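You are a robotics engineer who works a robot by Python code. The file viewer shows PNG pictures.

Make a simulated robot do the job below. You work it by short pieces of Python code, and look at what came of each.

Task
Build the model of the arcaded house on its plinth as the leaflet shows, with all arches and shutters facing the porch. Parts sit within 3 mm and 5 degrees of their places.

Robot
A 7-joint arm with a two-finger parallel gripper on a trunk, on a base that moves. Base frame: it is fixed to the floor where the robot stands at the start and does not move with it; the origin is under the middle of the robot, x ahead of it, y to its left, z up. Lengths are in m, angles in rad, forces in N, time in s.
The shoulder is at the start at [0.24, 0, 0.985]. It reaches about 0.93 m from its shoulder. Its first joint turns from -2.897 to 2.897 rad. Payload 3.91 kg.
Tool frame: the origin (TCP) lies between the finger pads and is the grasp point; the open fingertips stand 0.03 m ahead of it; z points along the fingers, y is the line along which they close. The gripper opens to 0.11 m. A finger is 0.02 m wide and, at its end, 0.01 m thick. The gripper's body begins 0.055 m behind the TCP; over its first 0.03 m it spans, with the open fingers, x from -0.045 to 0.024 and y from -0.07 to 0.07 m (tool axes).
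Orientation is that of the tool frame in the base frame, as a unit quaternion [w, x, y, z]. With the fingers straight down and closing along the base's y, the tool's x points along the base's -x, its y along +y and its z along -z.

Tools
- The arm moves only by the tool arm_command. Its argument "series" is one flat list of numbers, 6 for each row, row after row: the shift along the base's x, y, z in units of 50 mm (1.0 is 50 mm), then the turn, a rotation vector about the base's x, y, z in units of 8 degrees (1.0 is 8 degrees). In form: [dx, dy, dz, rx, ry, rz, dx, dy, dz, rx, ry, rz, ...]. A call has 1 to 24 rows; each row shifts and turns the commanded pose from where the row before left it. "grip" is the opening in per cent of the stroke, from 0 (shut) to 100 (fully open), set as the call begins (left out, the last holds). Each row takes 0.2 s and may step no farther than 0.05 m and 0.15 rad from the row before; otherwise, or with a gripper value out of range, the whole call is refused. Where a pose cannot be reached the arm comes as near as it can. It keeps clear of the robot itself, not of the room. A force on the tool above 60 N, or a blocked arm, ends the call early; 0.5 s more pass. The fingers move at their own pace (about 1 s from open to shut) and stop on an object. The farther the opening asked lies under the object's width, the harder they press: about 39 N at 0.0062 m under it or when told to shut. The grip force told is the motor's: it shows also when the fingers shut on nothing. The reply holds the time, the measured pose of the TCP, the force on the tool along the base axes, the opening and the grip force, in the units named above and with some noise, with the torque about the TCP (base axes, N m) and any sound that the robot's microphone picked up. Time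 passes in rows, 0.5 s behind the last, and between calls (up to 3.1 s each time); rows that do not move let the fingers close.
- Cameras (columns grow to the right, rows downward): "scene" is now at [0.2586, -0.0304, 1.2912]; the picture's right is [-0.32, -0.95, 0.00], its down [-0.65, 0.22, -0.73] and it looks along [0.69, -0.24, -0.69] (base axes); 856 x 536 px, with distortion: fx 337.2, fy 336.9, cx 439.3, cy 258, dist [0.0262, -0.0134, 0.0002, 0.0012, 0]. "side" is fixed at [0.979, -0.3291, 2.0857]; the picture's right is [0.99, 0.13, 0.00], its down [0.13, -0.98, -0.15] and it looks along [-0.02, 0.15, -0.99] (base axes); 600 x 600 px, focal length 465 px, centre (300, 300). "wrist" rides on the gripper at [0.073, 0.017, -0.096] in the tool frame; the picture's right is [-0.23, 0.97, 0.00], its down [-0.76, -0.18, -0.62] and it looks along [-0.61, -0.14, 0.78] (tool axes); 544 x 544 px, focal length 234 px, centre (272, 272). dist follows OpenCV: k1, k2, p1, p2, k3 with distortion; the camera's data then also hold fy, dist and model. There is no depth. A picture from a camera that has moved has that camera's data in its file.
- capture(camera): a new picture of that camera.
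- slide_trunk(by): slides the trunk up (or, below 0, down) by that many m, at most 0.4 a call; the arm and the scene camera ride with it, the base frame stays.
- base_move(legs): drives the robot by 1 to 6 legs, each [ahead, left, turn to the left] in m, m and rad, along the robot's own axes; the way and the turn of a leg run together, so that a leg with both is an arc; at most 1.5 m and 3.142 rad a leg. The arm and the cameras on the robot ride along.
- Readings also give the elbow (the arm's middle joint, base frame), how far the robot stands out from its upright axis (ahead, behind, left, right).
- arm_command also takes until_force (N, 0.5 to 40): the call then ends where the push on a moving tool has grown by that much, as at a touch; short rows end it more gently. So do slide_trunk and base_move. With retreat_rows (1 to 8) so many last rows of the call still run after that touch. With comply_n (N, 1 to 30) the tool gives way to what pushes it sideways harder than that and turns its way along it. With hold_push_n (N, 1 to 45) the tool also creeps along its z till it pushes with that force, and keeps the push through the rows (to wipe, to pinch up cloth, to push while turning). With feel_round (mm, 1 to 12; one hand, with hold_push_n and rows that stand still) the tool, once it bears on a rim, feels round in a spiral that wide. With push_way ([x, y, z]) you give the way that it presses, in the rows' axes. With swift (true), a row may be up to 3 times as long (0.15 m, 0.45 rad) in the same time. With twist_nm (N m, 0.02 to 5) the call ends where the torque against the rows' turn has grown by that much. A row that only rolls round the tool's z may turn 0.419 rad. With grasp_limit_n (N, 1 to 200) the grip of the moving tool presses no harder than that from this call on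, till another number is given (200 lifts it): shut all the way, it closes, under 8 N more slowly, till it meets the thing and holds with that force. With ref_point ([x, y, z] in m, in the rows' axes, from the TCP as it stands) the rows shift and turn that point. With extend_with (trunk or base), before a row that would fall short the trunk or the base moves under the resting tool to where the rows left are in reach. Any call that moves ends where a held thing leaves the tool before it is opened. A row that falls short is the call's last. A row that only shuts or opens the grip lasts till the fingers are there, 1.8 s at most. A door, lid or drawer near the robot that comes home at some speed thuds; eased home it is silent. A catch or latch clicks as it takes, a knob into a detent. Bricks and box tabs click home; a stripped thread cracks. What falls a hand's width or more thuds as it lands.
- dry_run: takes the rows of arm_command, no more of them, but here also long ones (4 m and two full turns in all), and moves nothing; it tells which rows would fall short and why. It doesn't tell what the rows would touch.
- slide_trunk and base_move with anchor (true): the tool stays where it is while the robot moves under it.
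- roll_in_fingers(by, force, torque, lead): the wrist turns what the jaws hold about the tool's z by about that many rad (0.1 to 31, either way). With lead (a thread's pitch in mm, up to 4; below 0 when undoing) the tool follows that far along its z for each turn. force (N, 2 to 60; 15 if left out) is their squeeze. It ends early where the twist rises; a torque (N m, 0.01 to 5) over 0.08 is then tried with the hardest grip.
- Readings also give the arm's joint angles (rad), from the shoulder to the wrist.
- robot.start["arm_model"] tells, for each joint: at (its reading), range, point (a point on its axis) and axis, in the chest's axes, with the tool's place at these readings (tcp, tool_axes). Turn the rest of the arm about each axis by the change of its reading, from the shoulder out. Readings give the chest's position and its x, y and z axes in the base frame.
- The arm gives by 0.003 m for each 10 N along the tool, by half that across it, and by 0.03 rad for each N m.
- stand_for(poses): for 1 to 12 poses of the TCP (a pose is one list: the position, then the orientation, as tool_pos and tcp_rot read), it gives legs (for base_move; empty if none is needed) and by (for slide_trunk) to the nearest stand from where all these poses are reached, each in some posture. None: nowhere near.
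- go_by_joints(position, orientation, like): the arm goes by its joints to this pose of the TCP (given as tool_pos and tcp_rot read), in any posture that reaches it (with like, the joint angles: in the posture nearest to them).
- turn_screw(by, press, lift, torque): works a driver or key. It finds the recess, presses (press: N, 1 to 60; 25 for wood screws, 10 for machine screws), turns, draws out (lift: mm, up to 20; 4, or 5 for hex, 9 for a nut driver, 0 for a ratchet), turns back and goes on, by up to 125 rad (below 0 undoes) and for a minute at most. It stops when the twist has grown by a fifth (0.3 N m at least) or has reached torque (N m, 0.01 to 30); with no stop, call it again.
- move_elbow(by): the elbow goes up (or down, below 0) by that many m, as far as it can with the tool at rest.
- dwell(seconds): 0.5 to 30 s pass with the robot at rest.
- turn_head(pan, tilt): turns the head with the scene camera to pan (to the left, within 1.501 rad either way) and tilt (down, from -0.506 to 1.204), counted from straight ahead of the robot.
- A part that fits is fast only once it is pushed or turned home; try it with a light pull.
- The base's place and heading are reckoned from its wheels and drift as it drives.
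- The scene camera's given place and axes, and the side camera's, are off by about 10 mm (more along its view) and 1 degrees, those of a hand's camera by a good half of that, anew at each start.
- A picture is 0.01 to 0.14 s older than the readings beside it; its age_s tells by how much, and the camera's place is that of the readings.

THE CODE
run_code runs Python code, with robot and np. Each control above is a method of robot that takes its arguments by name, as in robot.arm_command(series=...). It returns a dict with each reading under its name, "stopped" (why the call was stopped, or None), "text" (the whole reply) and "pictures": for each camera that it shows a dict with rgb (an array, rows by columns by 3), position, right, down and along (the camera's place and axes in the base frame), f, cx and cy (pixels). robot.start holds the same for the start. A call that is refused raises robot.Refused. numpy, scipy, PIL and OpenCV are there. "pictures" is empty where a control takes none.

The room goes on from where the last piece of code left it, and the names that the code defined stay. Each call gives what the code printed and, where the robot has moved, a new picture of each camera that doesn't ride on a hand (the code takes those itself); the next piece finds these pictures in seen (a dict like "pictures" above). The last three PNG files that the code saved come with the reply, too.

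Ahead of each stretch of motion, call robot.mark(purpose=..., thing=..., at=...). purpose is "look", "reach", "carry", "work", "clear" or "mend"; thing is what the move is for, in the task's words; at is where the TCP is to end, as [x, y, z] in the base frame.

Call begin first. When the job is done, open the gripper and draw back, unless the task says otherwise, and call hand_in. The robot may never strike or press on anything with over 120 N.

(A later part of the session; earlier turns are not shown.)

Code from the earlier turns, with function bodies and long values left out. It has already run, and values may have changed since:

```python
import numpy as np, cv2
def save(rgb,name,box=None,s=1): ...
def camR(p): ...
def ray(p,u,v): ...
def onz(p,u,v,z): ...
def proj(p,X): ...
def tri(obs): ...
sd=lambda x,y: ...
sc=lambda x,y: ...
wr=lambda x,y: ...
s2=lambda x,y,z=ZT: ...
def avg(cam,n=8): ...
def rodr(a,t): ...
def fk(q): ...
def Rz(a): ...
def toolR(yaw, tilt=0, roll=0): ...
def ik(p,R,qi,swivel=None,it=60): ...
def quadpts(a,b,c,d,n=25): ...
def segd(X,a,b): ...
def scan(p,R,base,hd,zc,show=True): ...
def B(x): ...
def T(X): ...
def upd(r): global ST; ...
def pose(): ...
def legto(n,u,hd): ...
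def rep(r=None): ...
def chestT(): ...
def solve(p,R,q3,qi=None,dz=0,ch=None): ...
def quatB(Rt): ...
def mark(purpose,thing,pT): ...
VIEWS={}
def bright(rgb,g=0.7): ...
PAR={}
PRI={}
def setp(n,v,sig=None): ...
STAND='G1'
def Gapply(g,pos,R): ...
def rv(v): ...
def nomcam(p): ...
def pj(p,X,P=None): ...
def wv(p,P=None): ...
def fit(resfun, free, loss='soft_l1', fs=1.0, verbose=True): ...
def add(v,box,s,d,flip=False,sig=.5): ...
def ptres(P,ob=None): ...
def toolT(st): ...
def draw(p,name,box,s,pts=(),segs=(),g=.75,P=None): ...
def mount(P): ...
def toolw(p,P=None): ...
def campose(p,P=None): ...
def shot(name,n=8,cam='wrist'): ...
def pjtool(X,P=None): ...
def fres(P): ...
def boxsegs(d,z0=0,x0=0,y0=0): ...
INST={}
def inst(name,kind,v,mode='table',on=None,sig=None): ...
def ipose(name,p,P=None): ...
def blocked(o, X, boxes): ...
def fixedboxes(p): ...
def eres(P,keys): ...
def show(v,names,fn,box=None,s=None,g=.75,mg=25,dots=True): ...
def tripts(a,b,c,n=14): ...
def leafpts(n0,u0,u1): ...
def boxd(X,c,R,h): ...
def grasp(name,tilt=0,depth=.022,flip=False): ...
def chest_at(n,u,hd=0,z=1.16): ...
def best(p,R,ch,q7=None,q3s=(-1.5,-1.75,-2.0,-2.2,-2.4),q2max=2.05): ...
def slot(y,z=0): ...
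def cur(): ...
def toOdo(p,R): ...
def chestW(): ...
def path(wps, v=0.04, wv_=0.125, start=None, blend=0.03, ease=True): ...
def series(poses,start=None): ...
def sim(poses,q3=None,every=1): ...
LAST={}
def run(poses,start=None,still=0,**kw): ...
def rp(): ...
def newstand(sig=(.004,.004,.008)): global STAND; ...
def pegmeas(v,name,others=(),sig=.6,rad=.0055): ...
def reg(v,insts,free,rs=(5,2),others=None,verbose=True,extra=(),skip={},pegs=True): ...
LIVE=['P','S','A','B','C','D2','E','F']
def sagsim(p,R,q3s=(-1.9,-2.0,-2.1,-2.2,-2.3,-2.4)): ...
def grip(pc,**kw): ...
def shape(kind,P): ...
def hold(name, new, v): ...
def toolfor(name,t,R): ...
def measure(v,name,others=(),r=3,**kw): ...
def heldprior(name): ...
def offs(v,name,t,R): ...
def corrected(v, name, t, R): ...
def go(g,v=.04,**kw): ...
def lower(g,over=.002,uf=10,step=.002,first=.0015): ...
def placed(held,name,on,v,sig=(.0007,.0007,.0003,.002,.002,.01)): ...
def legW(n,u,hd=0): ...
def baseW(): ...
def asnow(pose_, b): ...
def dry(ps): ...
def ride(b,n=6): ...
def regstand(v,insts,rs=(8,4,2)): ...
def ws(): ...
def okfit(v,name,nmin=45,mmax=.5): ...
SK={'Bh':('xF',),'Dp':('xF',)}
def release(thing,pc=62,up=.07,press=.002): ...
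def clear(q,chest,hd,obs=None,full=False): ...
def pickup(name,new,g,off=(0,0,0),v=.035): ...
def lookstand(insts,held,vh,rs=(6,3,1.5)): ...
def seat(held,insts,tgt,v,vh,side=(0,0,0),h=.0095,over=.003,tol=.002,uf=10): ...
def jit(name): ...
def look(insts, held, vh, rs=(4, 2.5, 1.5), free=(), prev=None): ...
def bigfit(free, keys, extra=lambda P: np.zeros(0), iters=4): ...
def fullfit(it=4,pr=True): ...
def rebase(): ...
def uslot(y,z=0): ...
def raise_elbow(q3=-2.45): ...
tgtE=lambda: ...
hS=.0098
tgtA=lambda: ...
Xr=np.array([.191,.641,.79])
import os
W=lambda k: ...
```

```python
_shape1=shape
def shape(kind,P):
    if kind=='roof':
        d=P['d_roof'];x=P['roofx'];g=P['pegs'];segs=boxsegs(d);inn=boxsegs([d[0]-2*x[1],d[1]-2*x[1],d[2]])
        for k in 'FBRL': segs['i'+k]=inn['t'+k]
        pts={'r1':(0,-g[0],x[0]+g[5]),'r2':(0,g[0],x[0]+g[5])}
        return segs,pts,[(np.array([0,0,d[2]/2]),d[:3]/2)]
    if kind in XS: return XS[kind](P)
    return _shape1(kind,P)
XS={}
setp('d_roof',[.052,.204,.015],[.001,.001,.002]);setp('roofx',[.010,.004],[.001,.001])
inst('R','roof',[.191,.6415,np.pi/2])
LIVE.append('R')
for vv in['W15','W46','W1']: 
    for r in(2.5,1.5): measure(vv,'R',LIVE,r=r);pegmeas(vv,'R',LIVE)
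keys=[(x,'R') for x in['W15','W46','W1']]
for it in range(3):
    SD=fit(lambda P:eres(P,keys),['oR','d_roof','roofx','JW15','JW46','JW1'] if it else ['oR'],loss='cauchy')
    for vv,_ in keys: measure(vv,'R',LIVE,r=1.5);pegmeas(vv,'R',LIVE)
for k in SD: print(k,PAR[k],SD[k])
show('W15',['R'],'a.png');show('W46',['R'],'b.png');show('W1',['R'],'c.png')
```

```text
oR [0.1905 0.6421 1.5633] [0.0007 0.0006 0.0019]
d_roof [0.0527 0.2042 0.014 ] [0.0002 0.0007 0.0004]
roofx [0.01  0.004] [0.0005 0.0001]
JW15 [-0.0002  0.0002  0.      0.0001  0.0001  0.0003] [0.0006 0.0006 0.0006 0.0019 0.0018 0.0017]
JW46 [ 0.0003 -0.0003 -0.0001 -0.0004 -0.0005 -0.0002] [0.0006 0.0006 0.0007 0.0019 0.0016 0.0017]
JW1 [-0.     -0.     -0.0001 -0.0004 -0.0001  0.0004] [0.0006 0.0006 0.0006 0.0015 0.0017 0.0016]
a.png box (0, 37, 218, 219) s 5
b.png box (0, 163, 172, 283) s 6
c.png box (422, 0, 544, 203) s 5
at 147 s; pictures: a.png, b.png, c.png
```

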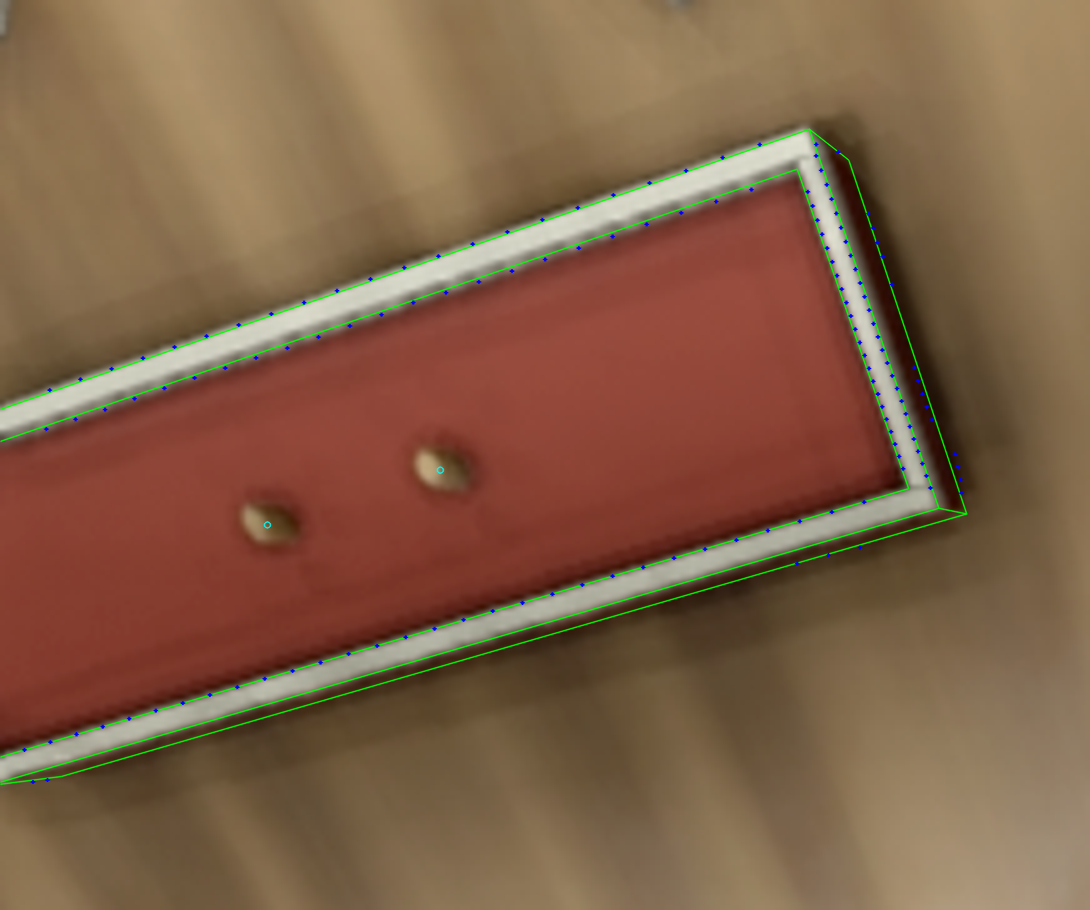

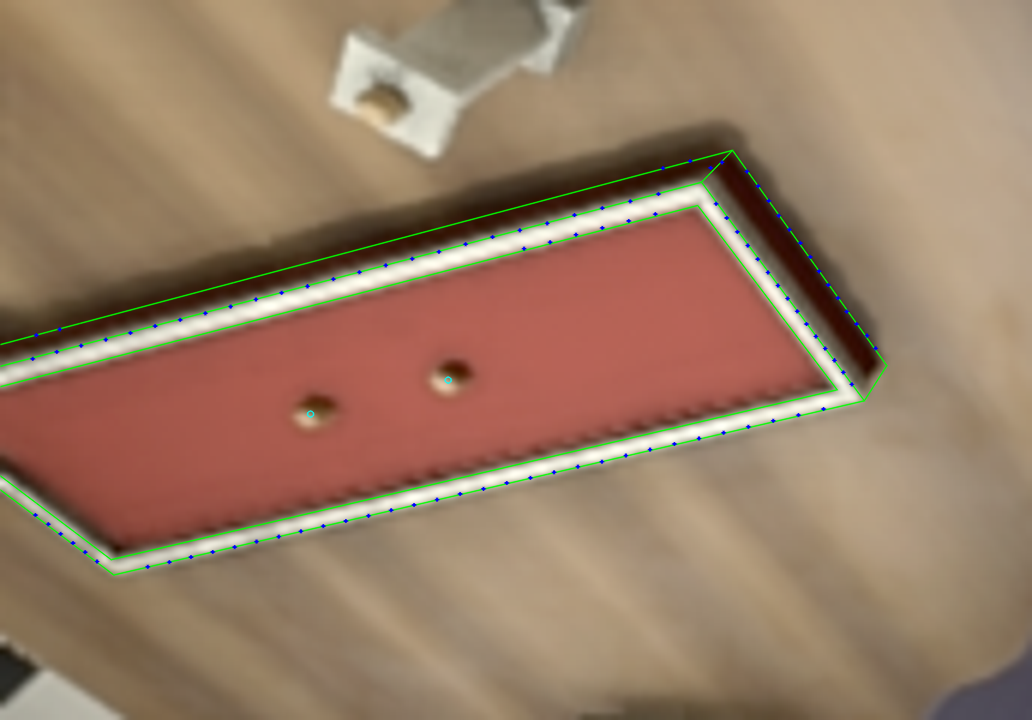

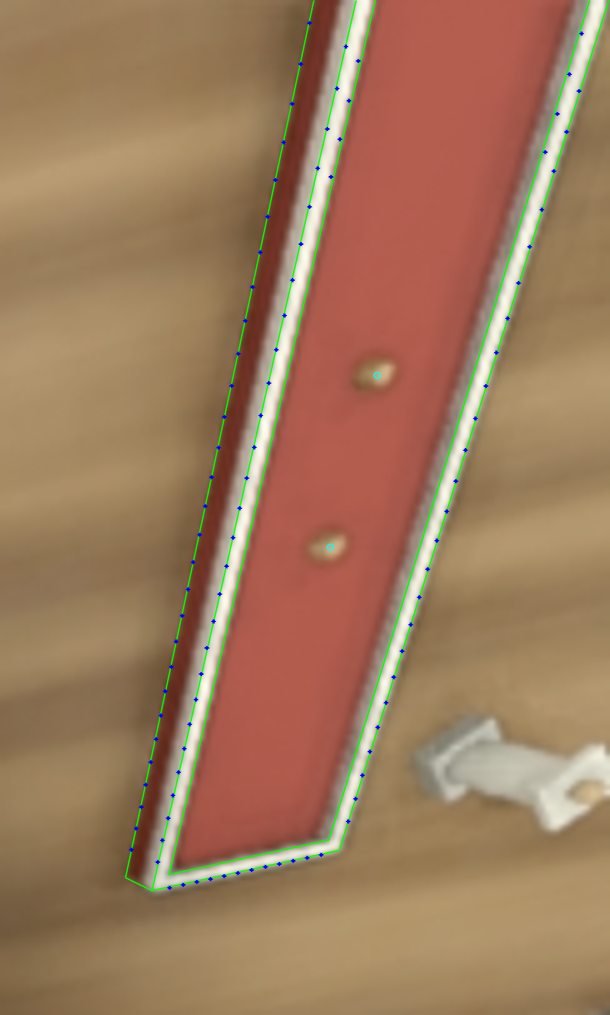

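```python
gR=grasp('R',depth=.011,flip=True);print(gR, np.degrees(np.arctan2(gR[1][1,0],gR[1][0,0])))
c=LAST['goal']
wp=[(c[0]+[0,0,.05],c[1]),(np.array([.36,.625,.96]),toolR(np.radians(-55))),(gR[0]+[0,0,.10],gR[1]),(gR[0]+[0,0,.05],gR[1]),gR]
ps=path(wp,start=c);print(len(ps));sim(ps,every=2)
print(best(gR[0],gR[1],chestW()))
sagsim(*gR)
print(dry(ps))
```

```text
(array([0.1905, 0.6421, 0.8115]), array([[ 1.    , -0.0075,  0.    ],
       [-0.0075, -1.    ,  0.    ],
       [ 0.    ,  0.    , -1.    ]])) -0.42718048408946235
18
0 [0.474 0.605 0.913] [ 0.5   1.72 -1.97  1.02 -1.22  1.32  1.96]  (0.07, 'wall', array([0.137, 0.502, 1.197]))
2 [0.453 0.609 0.952] [ 0.57  1.8  -1.93  1.17 -1.21  1.34  1.91]  (0.09, 'wall', array([0.121, 0.483, 1.227]))
4 [0.407 0.617 0.956] [ 0.68  1.85 -1.9   1.42 -1.23  1.3   1.79]  (0.087, 'cam', array([0.096, 0.452, 1.245]))
6 [0.361 0.625 0.958] [ 0.78  1.88 -1.86  1.63 -1.26  1.28  1.65]  (0.086, 'cam', array([0.072, 0.429, 1.258]))
8 [0.316 0.629 0.948] [ 0.86  1.89 -1.85  1.81 -1.31  1.24  1.51]  (0.094, 'cam', array([0.051, 0.409, 1.261]))
10 [0.272 0.634 0.935] [ 0.94  1.89 -1.84  1.97 -1.37  1.21  1.35]  (0.069, 'body', array([0.031, 0.393, 1.262]))
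12 [0.228 0.638 0.922] [ 1.    1.89 -1.85  2.12 -1.43  1.18  1.2 ]  (0.049, 'body', array([0.013, 0.38 , 1.261]))
14 [0.192 0.642 0.896] [ 1.03  1.87 -1.9   2.23 -1.52  1.14  1.09]  (0.053, 'body', array([0.005, 0.371, 1.251]))
16 [0.19  0.642 0.824] [ 0.97  1.76 -2.06  2.18 -1.7   1.07  1.14]  (0.054, 'body', array([0.026, 0.374, 1.208]))
17 [0.19  0.642 0.812] [ 0.96  1.73 -2.09  2.16 -1.73  1.05  1.15]  (0.054, 'body', array([0.029, 0.375, 1.199]))
(0.054, -1.75, 'body', array([ 1.19,  1.1 , -1.75,  2.16, -2.06,  1.69,  0.93]))
-1.9 True [ 1.1   1.42 -1.9   2.16 -1.88  1.39  1.06] {'up': 0.278, 'el': 0.177, 'fore': 0.077, 'wrist': 0.067, 'neck': 0.082, 'body': 0.054, 'cam': 0.131, 'fing': 0.087, 'wall': 0.323}
-2.0 True [ 1.03  1.6  -2.    2.16 -1.79  1.2   1.11] {'up': 0.288, 'el': 0.183, 'fore': 0.077, 'wrist': 0.067, 'neck': 0.082, 'body': 0.054, 'cam': 0.131, 'fing': 0.087, 'wall': 0.323}
-2.1 True [ 0.95  1.75 -2.1   2.16 -1.72  1.03  1.15] {'up': 0.296, 'el': 0.19, 'fore': 0.077, 'wrist': 0.067, 'neck': 0.082, 'body': 0.054, 'cam': 0.131, 'fing': 0.087, 'wall': 0.323}
-2.2 True [ 0.87  1.88 -2.2   2.16 -1.65  0.88  1.17] {'up': 0.303, 'el': 0.196, 'fore': 0.077, 'wrist': 0.067, 'neck': 0.082, 'body': 0.054, 'cam': 0.131, 'fing': 0.087, 'wall': 0.323}
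-2.3 True [ 0.78  1.98 -2.3   2.16 -1.59  0.75  1.18] {'up': 0.311, 'el': 0.202, 'fore': 0.077, 'wrist': 0.067, 'neck': 0.082, 'body': 0.054, 'cam': 0.131, 'fing': 0.087, 'wall': 0.323}
-2.4 True [ 0.69  2.06 -2.4   2.16 -1.52  0.64  1.18] {'up': 0.32, 'el': 0.21, 'fore': 0.077, 'wrist': 0.067, 'neck': 0.082, 'body': 0.054, 'cam': 0.131, 'fing': 0.087, 'wall': 0.323}
every row is in reach
at 147 s; pictures: scene, side
```

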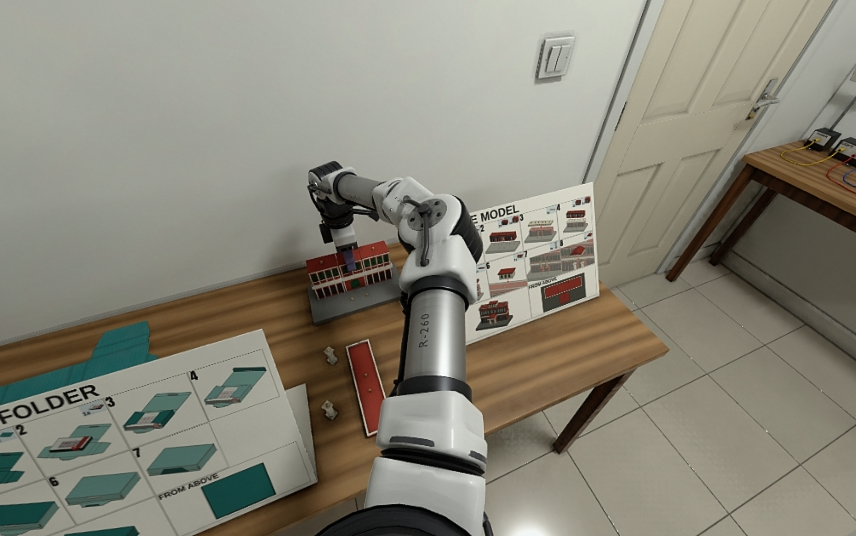

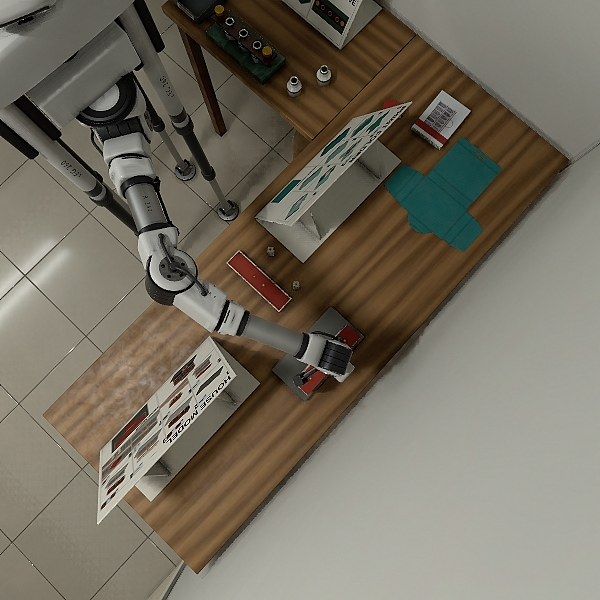

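```python
c=LAST['goal'];p_,R_=cur();mark('clear','centre shutter block',p_+[0,0,.06])
run([(np.r_[c[0][:2],p_[2]+.0005],c[1])],start=c,grip=66,still=1)
c=LAST['goal'];go((c[0]+[0,0,.06],c[1]),v=.04)
placed('Ah','Ap','Sp',[0,0,hS,0,0,0])
v=ws();reg(v,['P','Sp','Ep','Ap','Cp'],['J'+v],others=LIVE,rs=(3,1.5),skip=SK)
show(v,['P','Ep','Ap','Cp'],'a.png',(0,0,544,400),2.4)
```

```text
t 147.8 stop None TCP [0.4739 0.605  0.9048] F [-0.2  0.1 -1.2] Tq [ 0.01  0.03 -0.02] w 0.0728 0.1
   err mm [-0.5  0.3  0.9] deg [-0.11 -0.34  0.29]
   q [0.503, 1.709, -1.976, 1.031, -1.236, 1.299, 1.967] chest [-0.283  0.671  1.158] -3.6 clear (0.071, 'wall', array([0.137, 0.5  , 1.193]))
    ["joints allow a turn about the tool's z of: [1.047, -4.887]"]
t 149.0 stop None TCP [0.472  0.6044 0.9655] F [-0.3  0.5  0.2] Tq [-0.01  0.02  0.02] w 0.0728 0.1
   err mm [-2.5 -0.2  1.6] deg [-0.11 -0.34  0.29]
   q [0.518, 1.792, -1.932, 1.049, -1.194, 1.375, 1.965] chest [-0.283  0.671  1.158] -3.6 clear (0.072, 'wall', array([0.131, 0.498, 1.224]))
    ["joints allow a turn about the tool's z of: [1.047, -4.887]"]
  P n 33 med 0.31;  Sp n 30 med 0.42;  Ep n 32 med 0.15;  Ap n 70 med 0.07;  Cp n 58 med 0.29;
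   JW55 [ 0.0023  0.0015 -0.0003  0.0001  0.0009 -0.0019] [0.0002 0.0001 0.0002 0.0013 0.0014 0.0009]
a.png box (0, 0, 544, 400) s 2.4
at 149 s; pictures: scene, side, a.png
```

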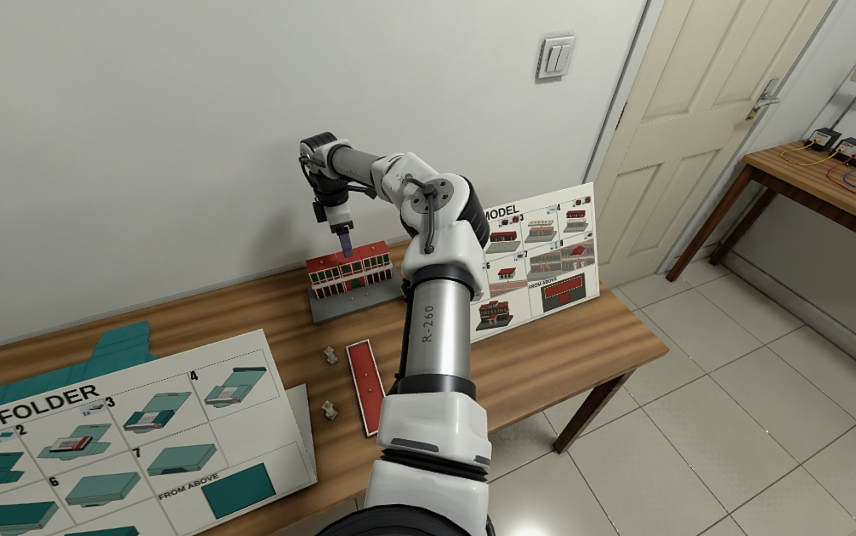

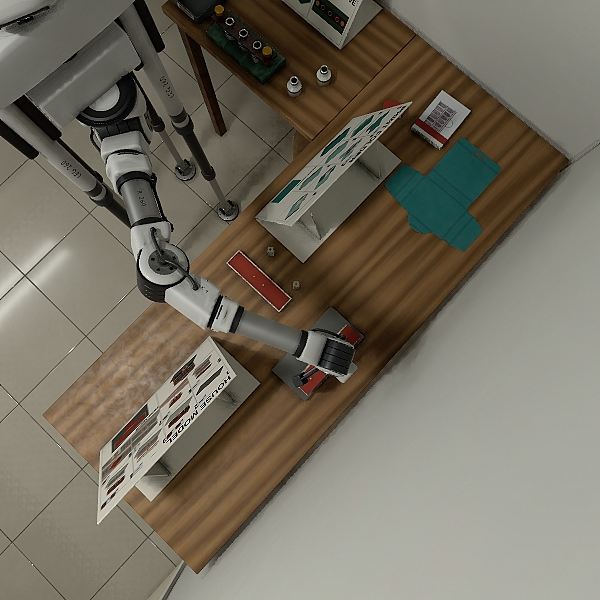

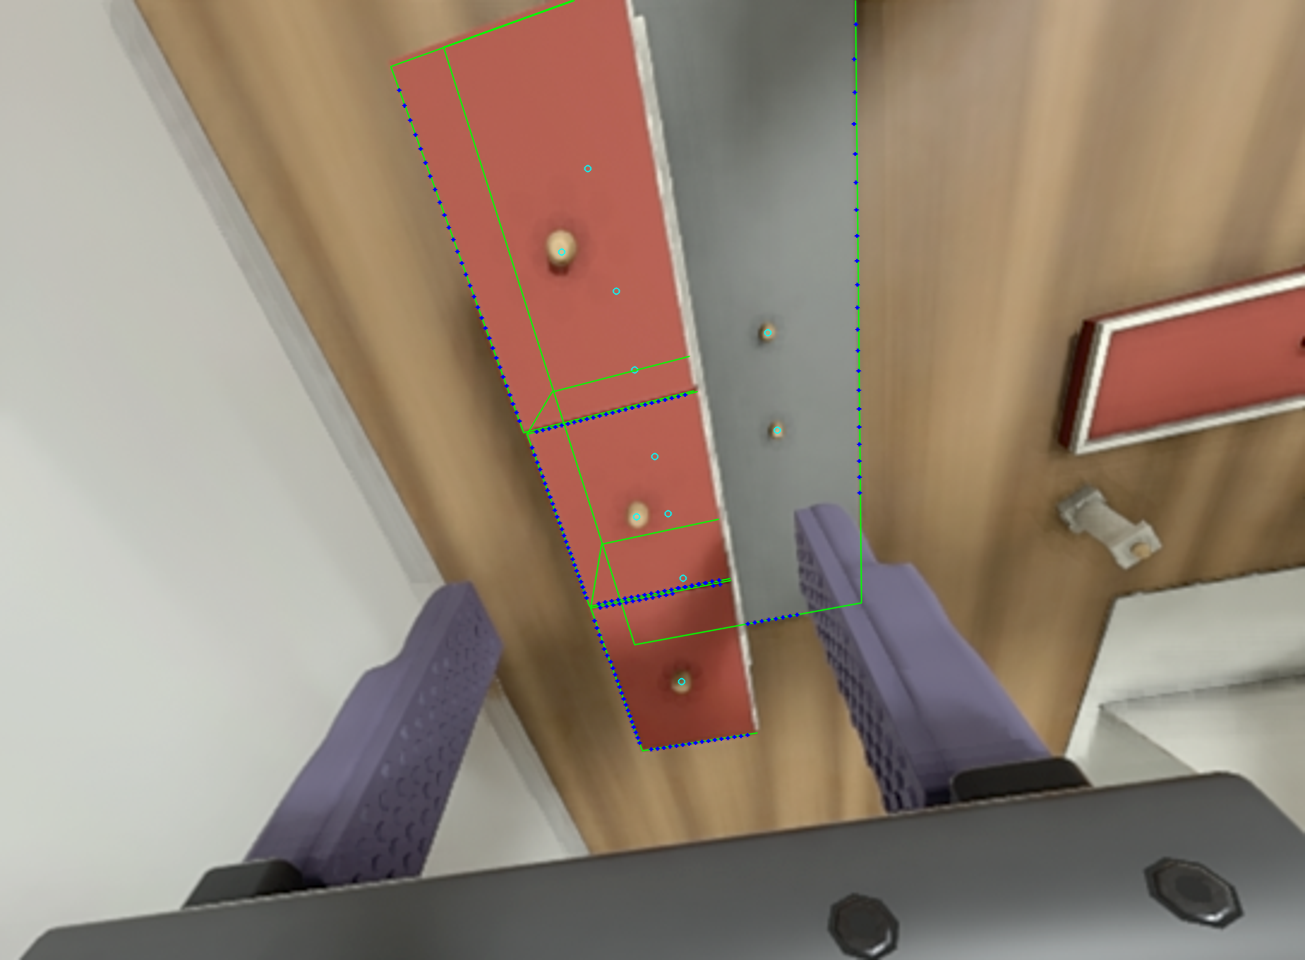

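```python
c0_=toOdo(*LAST['goal']);PRI[STAND]=(PAR[STAND].copy(),np.array([.003,.003,.004]));PRI['oP']=(PAR['oP'].copy(),np.array([.002,.002,.006]))
print(PAR[STAND],PAR['oP'])
reg(v,['P','Ep','Ap','Cp','R'],['J'+v,STAND,'oP','oEp','oAp','oCp'],others=LIVE,rs=(3,2,1.5),skip=SK)
LAST['goal']=Gapply(PAR[STAND],*c0_)
show(v,['P','Ep','Ap','Cp','R'],'a.png',(0,0,544,400),2.4)
print(LAST['goal'][0],cur()[0],toolw(VIEWS[v])[0])
```

```text
[-0.0004 -0.0157 -0.0254] [ 0.4481  0.6056 -0.0062]
  P n 33 med 0.12;  Ep n 75 med 0.06;  Ap n 70 med 0.17;  Cp n 58 med 0.3;  R n 107 med 0.56;
   JW55 [ 0.0001  0.0001 -0.0006 -0.0017 -0.0004 -0.0002] [0.0008 0.0008 0.0003 0.0015 0.0016 0.0019]
   G7 [ 0.0017 -0.0139 -0.0262] [0.0009 0.001  0.0028]
   oP [ 0.4486  0.6054 -0.0041] [0.0003 0.0006 0.0034]
   oEp [ 0.0001 -0.0636  0.0096  0.0001 -0.     -0.003 ] [0.0003 0.0003 0.0003 0.002  0.002  0.004 ]
   oAp [-0.0005  0.0003  0.0095 -0.0009 -0.0002 -0.0017] [0.0003 0.0003 0.0003 0.0019 0.002  0.0049]
   oCp [-0.0006  0.0632  0.01    0.0018 -0.0001  0.0014] [0.0003 0.0004 0.0003 0.0019 0.002  0.0061]
a.png box (0, 0, 544, 400) s 2.4
[0.4766 0.6064 0.9639] [0.4741 0.6061 0.9655] [0.4743 0.6063 0.9649]
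at 149 s; pictures: a.png
```

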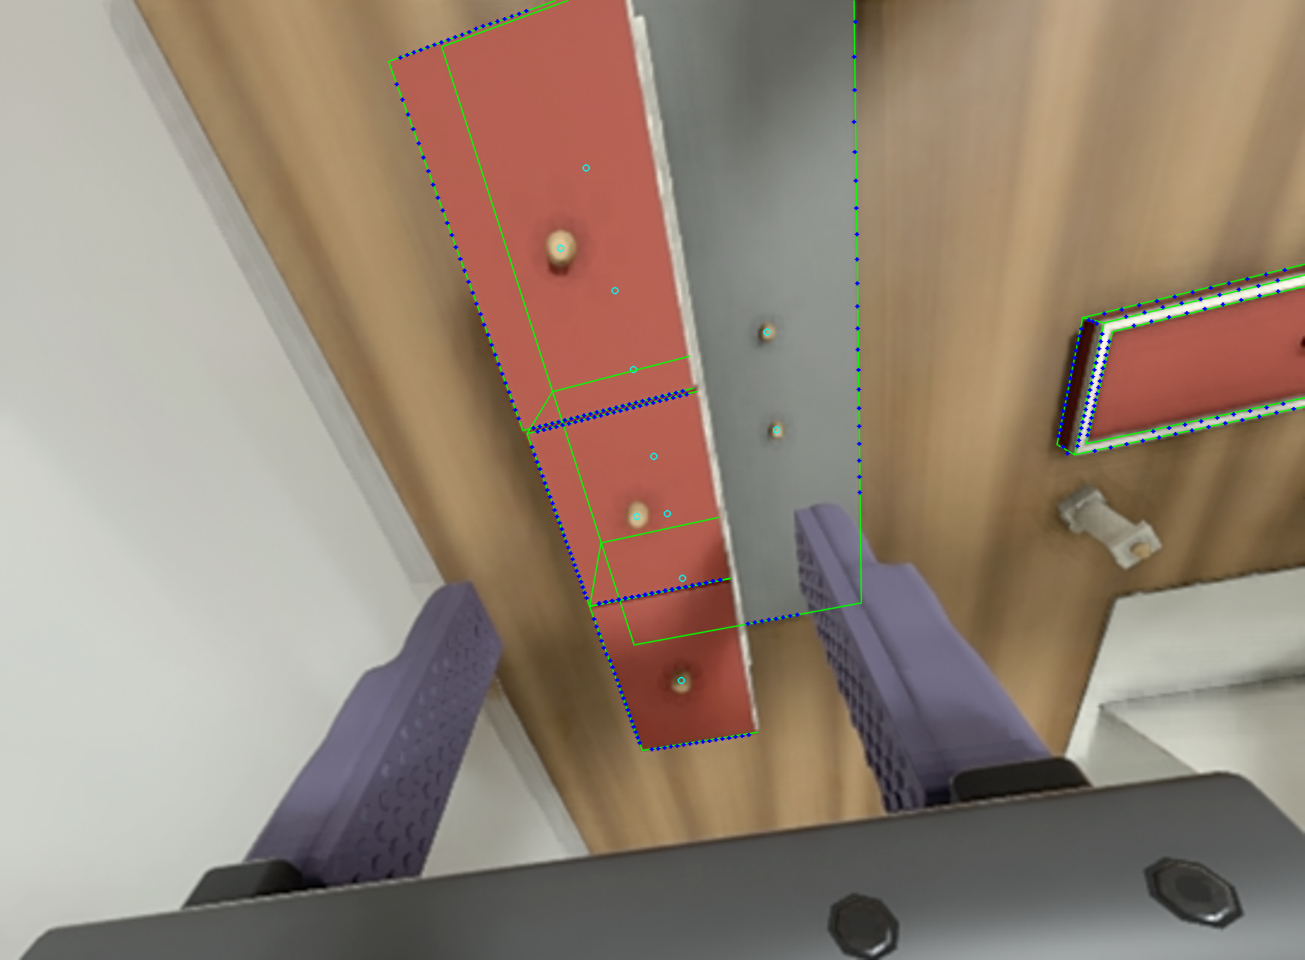

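```python
rebase();c=LAST['goal'];gR=grasp('R',depth=.011,flip=True)
mark('reach','roof',gR[0])
wp=[(np.array([.36,.625,.96]),toolR(np.radians(-55))),(gR[0]+[0,0,.10],gR[1]),(gR[0]+[0,0,.035],gR[1])]
ps=path(wp,start=c);print(len(ps));run(ps,start=c)
v=ws();reg(v,['R'],['J'+v,'oR'],others=LIVE,rs=(5,2.5,1.5),skip=SK,extra=[('W55','R'),('W46','R'),('W15','R')])
show(v,['R'],'a.png',(0,0,544,400),2.4)
```

```text
16
t 152.7 stop None TCP [0.1927 0.6418 0.846 ] F [-0.6  0.2  0.4] Tq [-0.03 -0.02 -0.02] w 0.0728 0.0
   err mm [ 2.3 -0.3 -0.5] deg [-0.03  0.11 -0.23]
   q [0.99, 1.791, -2.016, 2.196, -1.648, 1.086, 1.124] chest [-0.281  0.674  1.158] -3.6 clear (0.053, 'body', array([0.022, 0.375, 1.221]))
    ["joints allow a turn about the tool's z of: [1.92, -4.014]"]
  R n 143 med 0.51;
   JW56 [-0.0006  0.0004  0.      0.     -0.0004 -0.0004] [0.0002 0.0001 0.0002 0.002  0.0018 0.0012]
   oR [0.1905 0.6421 1.5638] [0.0001 0.0001 0.001 ]
a.png box (0, 0, 544, 400) s 2.4
at 153 s; pictures: scene, side, a.png
```

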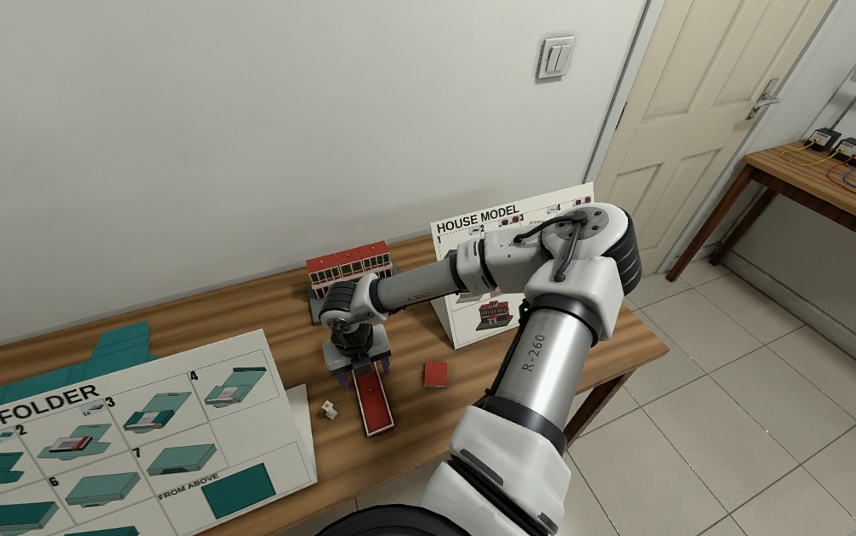

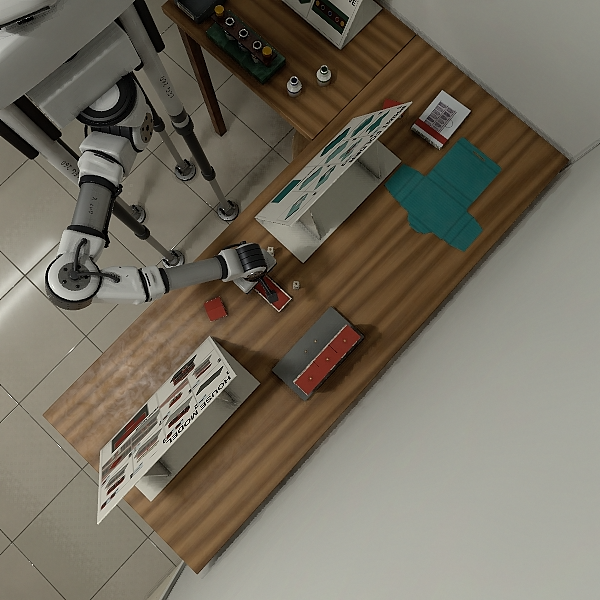

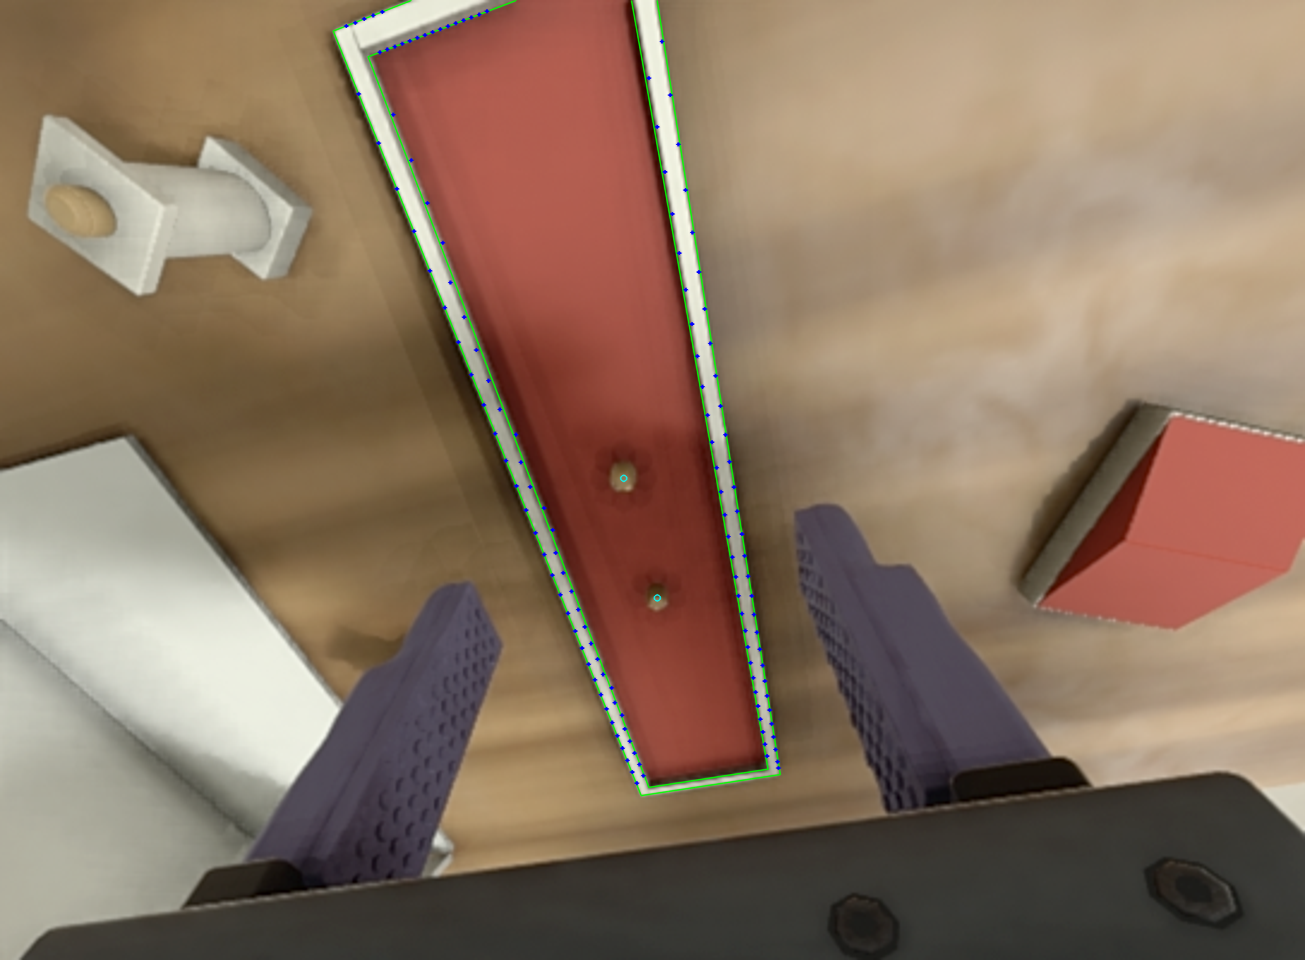

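```python
def _roof(P):
    d=P['d_roof'];x=P['roofx'];g=P['pegs'];segs=boxsegs(d);inn=boxsegs([d[0]-2*x[1],d[1]-2*x[1],d[2]-x[0]],z0=x[0])
    for k in 'FBRL': segs['i'+k]=inn['t'+k];segs['j'+k]=inn['b'+k]
    pts={'r1':(0,-g[0],x[0]+g[5]),'r2':(0,g[0],x[0]+g[5])};zc=d[2]/2
    bx=[(np.array([0,0,x[0]/2]),np.array([d[0],d[1],x[0]])/2)]
    for s in(-1,1): bx+=[(np.array([s*(d[0]-x[1])/2,0,zc]),np.array([x[1],d[1],d[2]])/2),(np.array([0,s*(d[1]-x[1])/2,zc]),np.array([d[0],x[1],d[2]])/2)]
    return segs,pts,bx
def shape(kind,P):
    if kind in XS: return XS[kind](P)
    return _shape1(kind,P)
XS['roof']=_roof
SK['R']=SK['Rh']=SK['Rp']=('iF','iB','iR','iL')
vR0=v
for vv in['W55','W46','W15']: measure(vv,'R',LIVE,r=1.5,skip=SK['R'])
reg(v,['R'],['J'+v,'oR','d_roof','roofx'],others=LIVE,rs=(2,1.5),skip=SK,extra=[('W55','R'),('W46','R'),('W15','R')])
gR=grasp('R',depth=.011,flip=True);print(gR[0]);mark('reach','roof',gR[0])
vh=[pickup('R','Rh',gR,v=.02)];v=vh[0]
show(v,['Rh'],'a.png',(0,0,544,400),2.4)
```

```text
R n 90 med 0.13;
   JW56 [-0.0007  0.0005  0.0003  0.0003 -0.0004 -0.0007] [0.0002 0.0002 0.0003 0.002  0.0017 0.0013]
   oR [0.1904 0.6422 1.5642] [0.0003 0.0001 0.0013]
   d_roof [0.0524 0.2041 0.0144] [0.0001 0.0006 0.0002]
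   roofx [0.0103 0.0036] [0.0005 0.0002]
[0.1904 0.6422 0.8119]
t 154.0 stop None TCP [0.1904 0.6408 0.8118] F [ 0.1 -0.3 -0.5] Tq [-0.02 -0.01 -0.02] w 0.0728 0.1
   err mm [-0.  -1.4 -0.1] deg [-0.14  0.08  0.19]
   q [0.969, 1.737, -2.086, 2.166, -1.726, 1.054, 1.136] chest [-0.281  0.674  1.158] -3.6 clear (0.054, 'body', array([0.029, 0.376, 1.2  ]))
    ["joints allow a turn about the tool's z of: [1.92, -4.189]"]
t 155.1 stop None TCP [0.1905 0.641  0.8117] F [-0.2  1.3 -0.3] Tq [ 0.   -0.09  0.  ] w 0.0518 39.4
   err mm [ 0.1 -1.2 -0.2] deg [-0.03  0.11  0.19]
   q [0.969, 1.737, -2.086, 2.166, -1.726, 1.054, 1.134] chest [-0.281  0.674  1.158] -3.6 clear (0.055, 'body', array([0.029, 0.376, 1.2  ]))
    ['mean force: [0.06, -0.15, -0.06]', "joints allow a turn about the tool's z of: [1.92, -4.189]"]
pad prior [-0.      0.0006  0.0034]
  Rh n 47 med 0.25;
   oRh [ 0.0003 -0.     -0.0342  0.0006 -0.0001  0.0044] [0.0001 0.0003 0.0003 0.0031 0.0058 0.0015]
a.png box (0, 0, 544, 400) s 2.4
at 155 s; pictures: scene, side, a.png
```

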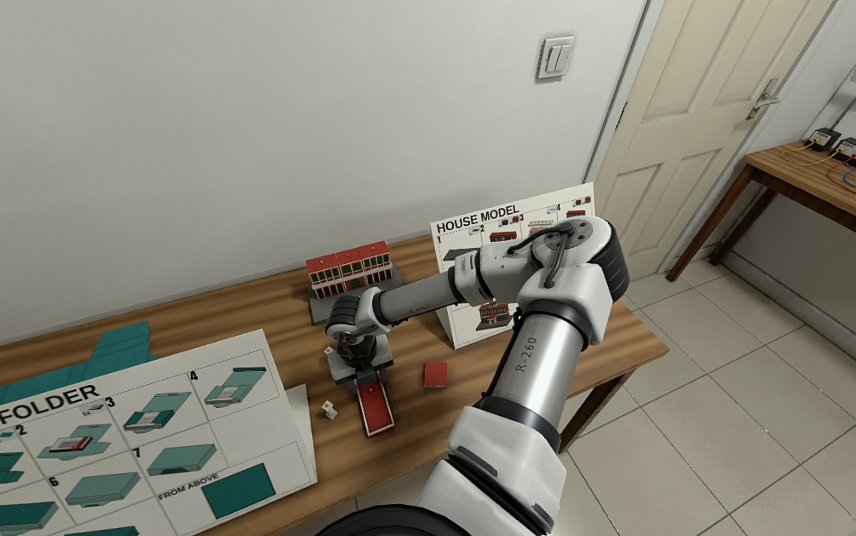

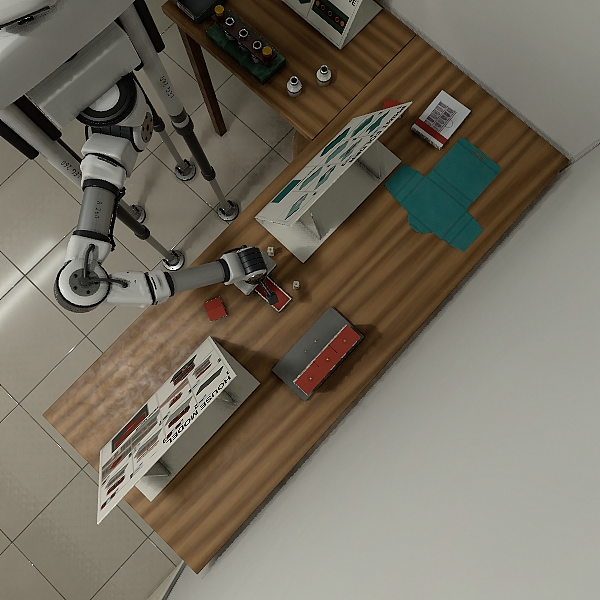

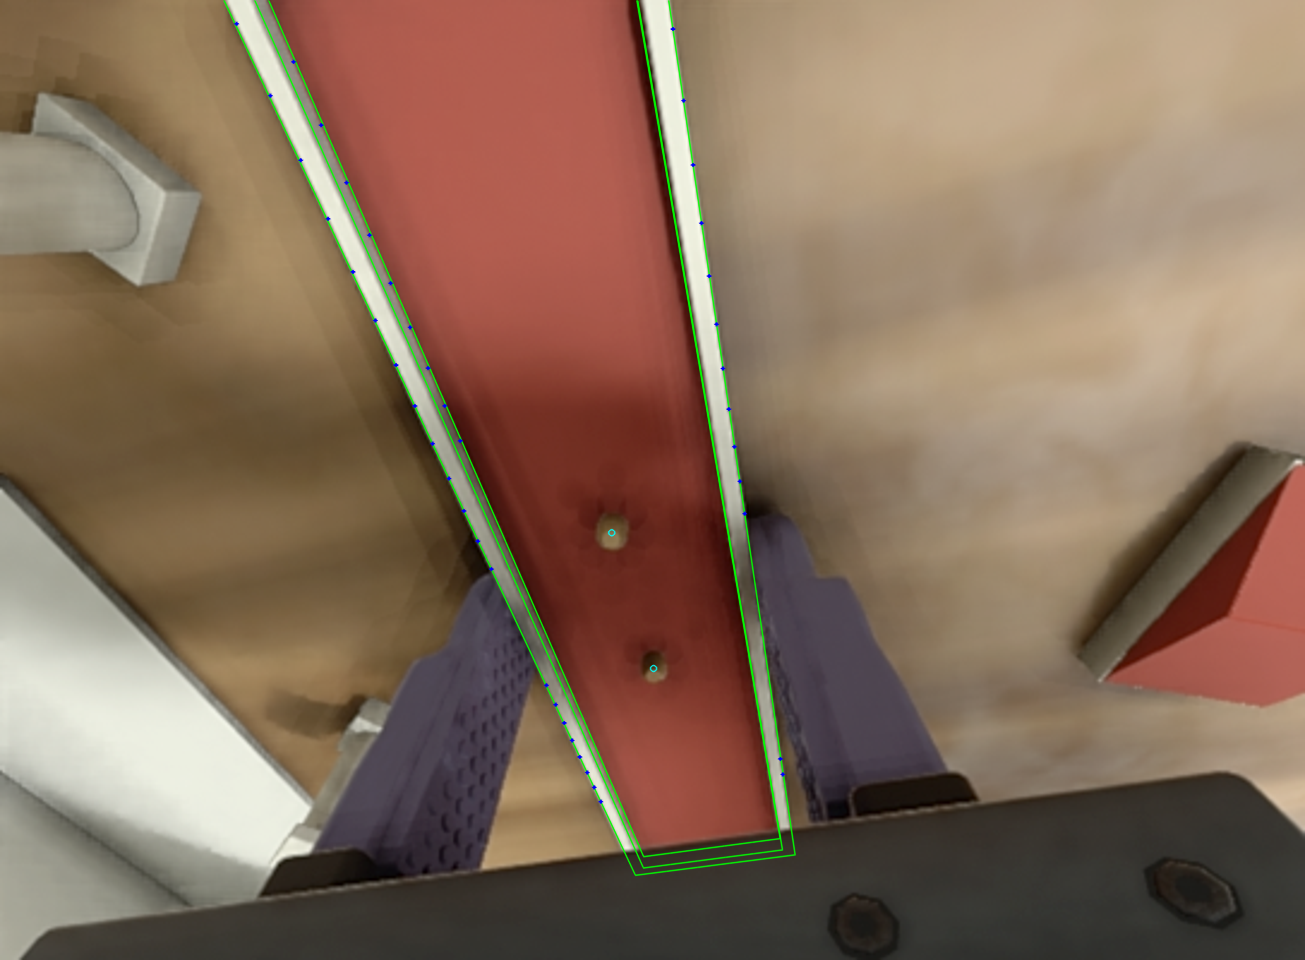

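```python
def tgtR():
    pe=[ipose(k,None)[0]+ipose(k,None)[1]@[0,0,PAR['d_uwing'][2]] for k in('Ep','Ap','Cp')]
    d=pe[2]-pe[0];return np.mean(pe,0),Rz(np.arctan2(d[1],d[0])-np.pi/2)
t,R=tgtR();print(t,np.degrees(np.arctan2(R[1,0],R[0,0])))
g=toolfor('Rh',t,R);rebase();c=LAST['goal']
wp=[(c[0]+[0,0,.065],c[1]),(np.array([.25,.63,.935]),toolR(np.radians(-15))),(np.array([.40,.612,.965]),toolR(np.radians(-75))),(g[0]+[0,0,.035],g[1]),(g[0]+[0,0,.016],g[1],.015)]
ps=path(wp,start=c);print(len(ps));sim(ps,every=3)
# clearance of the roof's corners along the way
for p_,R_ in ps:
    o=PAR['oRh'];Rg=INST['Rh']['GR'];cs=np.array([p_+R_@Rg@(o[:3]+[a*.026,b*.102,0]) for a in(-1,1) for b in(-1,1)])
    print(cs[:,0].max().round(3),cs[:,1].min().round(3),cs[:,1].max().round(3),cs[:,2].min().round(3),end=' | ')
```

```text
[0.4759 0.6059 0.8939] 0.14218264354256274
18
0 [0.19  0.641 0.824] [ 0.98  1.76 -2.06  2.18 -1.7   1.06  1.13]  (0.055, 'body', array([0.025, 0.374, 1.208]))
3 [0.23  0.634 0.915] [ 1.01  1.88 -1.87  2.12 -1.44  1.16  1.14]  (0.055, 'body', array([0.013, 0.379, 1.259]))
6 [0.288 0.625 0.943] [ 0.93  1.9  -1.84  1.92 -1.34  1.21  1.36]  (0.09, 'body', array([0.034, 0.397, 1.266]))
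9 [0.338 0.619 0.953] [ 0.84  1.9  -1.87  1.73 -1.28  1.24  1.6 ]  (0.079, 'cam', array([0.058, 0.417, 1.264]))
12 [0.389 0.613 0.963] [ 0.74  1.89 -1.9   1.51 -1.22  1.28  1.84]  (0.073, 'cam', array([0.084, 0.443, 1.259]))
15 [0.471 0.606 0.959] [ 0.52  1.8  -1.95  1.07 -1.18  1.36  1.95]  (0.074, 'wall', array([0.131, 0.498, 1.226]))
17 [0.476 0.606 0.944] [ 0.51  1.77 -1.96  1.04 -1.19  1.35  1.96]  (0.069, 'wall', array([0.136, 0.503, 1.216]))
0.293 0.615 0.668 0.79 | 0.293 0.614 0.668 0.822 | 0.308 0.606 0.671 0.855 | 0.335 0.59 0.678 0.881 | 0.358 0.576 0.685 0.899 | 0.375 0.563 0.692 0.905 | 0.389 0.552 0.7 0.908 | 0.402 0.541 0.706 0.912 | 0.413 0.532 0.711 0.915 | 0.424 0.524 0.715 0.918 | 0.433 0.518 0.717 0.922 | 0.441 0.512 0.719 0.925 | 0.448 0.508 0.718 0.928 | 0.461 0.506 0.716 0.93 | 0.483 0.504 0.712 0.93 | 0.499 0.504 0.709 0.925 | 0.502 0.504 0.708 0.914 | 0.502 0.504 0.708 0.91 |
at 155 s; pictures: none, as the robot has not moved
```

```python
mark('carry','roof',g[0]);run(ps,start=c)
v=look(['P'],'Rh',vh,rs=(5,2.5,1.5));offs(v,'Rh',*tgtR());show(v,['P','Rh','Ep','Cp'],'a.png',(0,0,544,400),2.4)
```

```text
t 159.3 stop None TCP [0.4765 0.6067 0.9444] F [ 0.3  0.6 -1. ] Tq [-0.01 -0.03  0.03] w 0.0518 38.7
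   err mm [0.9 0.7 0.3] deg [ 0.18 -0.05 -0.24]
   q [0.501, 1.768, -1.963, 1.028, -1.187, 1.347, 1.955] chest [-0.281  0.674  1.158] -3.6 clear (0.067, 'wall', array([0.137, 0.504, 1.215]))
    ["joints allow a turn about the tool's z of: [1.047, -4.887]"]
  P n 26 med 0.26;  Rh n 47 med 0.4;
   JW58 [-0.0006 -0.0008  0.0001 -0.0007  0.0007  0.0006] [0.0004 0.0004 0.0007 0.0019 0.0018 0.0017]
   oRh [ 0.0004 -0.     -0.0343  0.0008 -0.0017  0.0039] [0.0001 0.0002 0.0002 0.0026 0.0058 0.0011]
to go mm [ -0.35   0.02 -16.21] deg [-0.16  0.1   0.23]
a.png box (0, 0, 544, 400) s 2.4
at 159 s; pictures: scene, side, a.png
```

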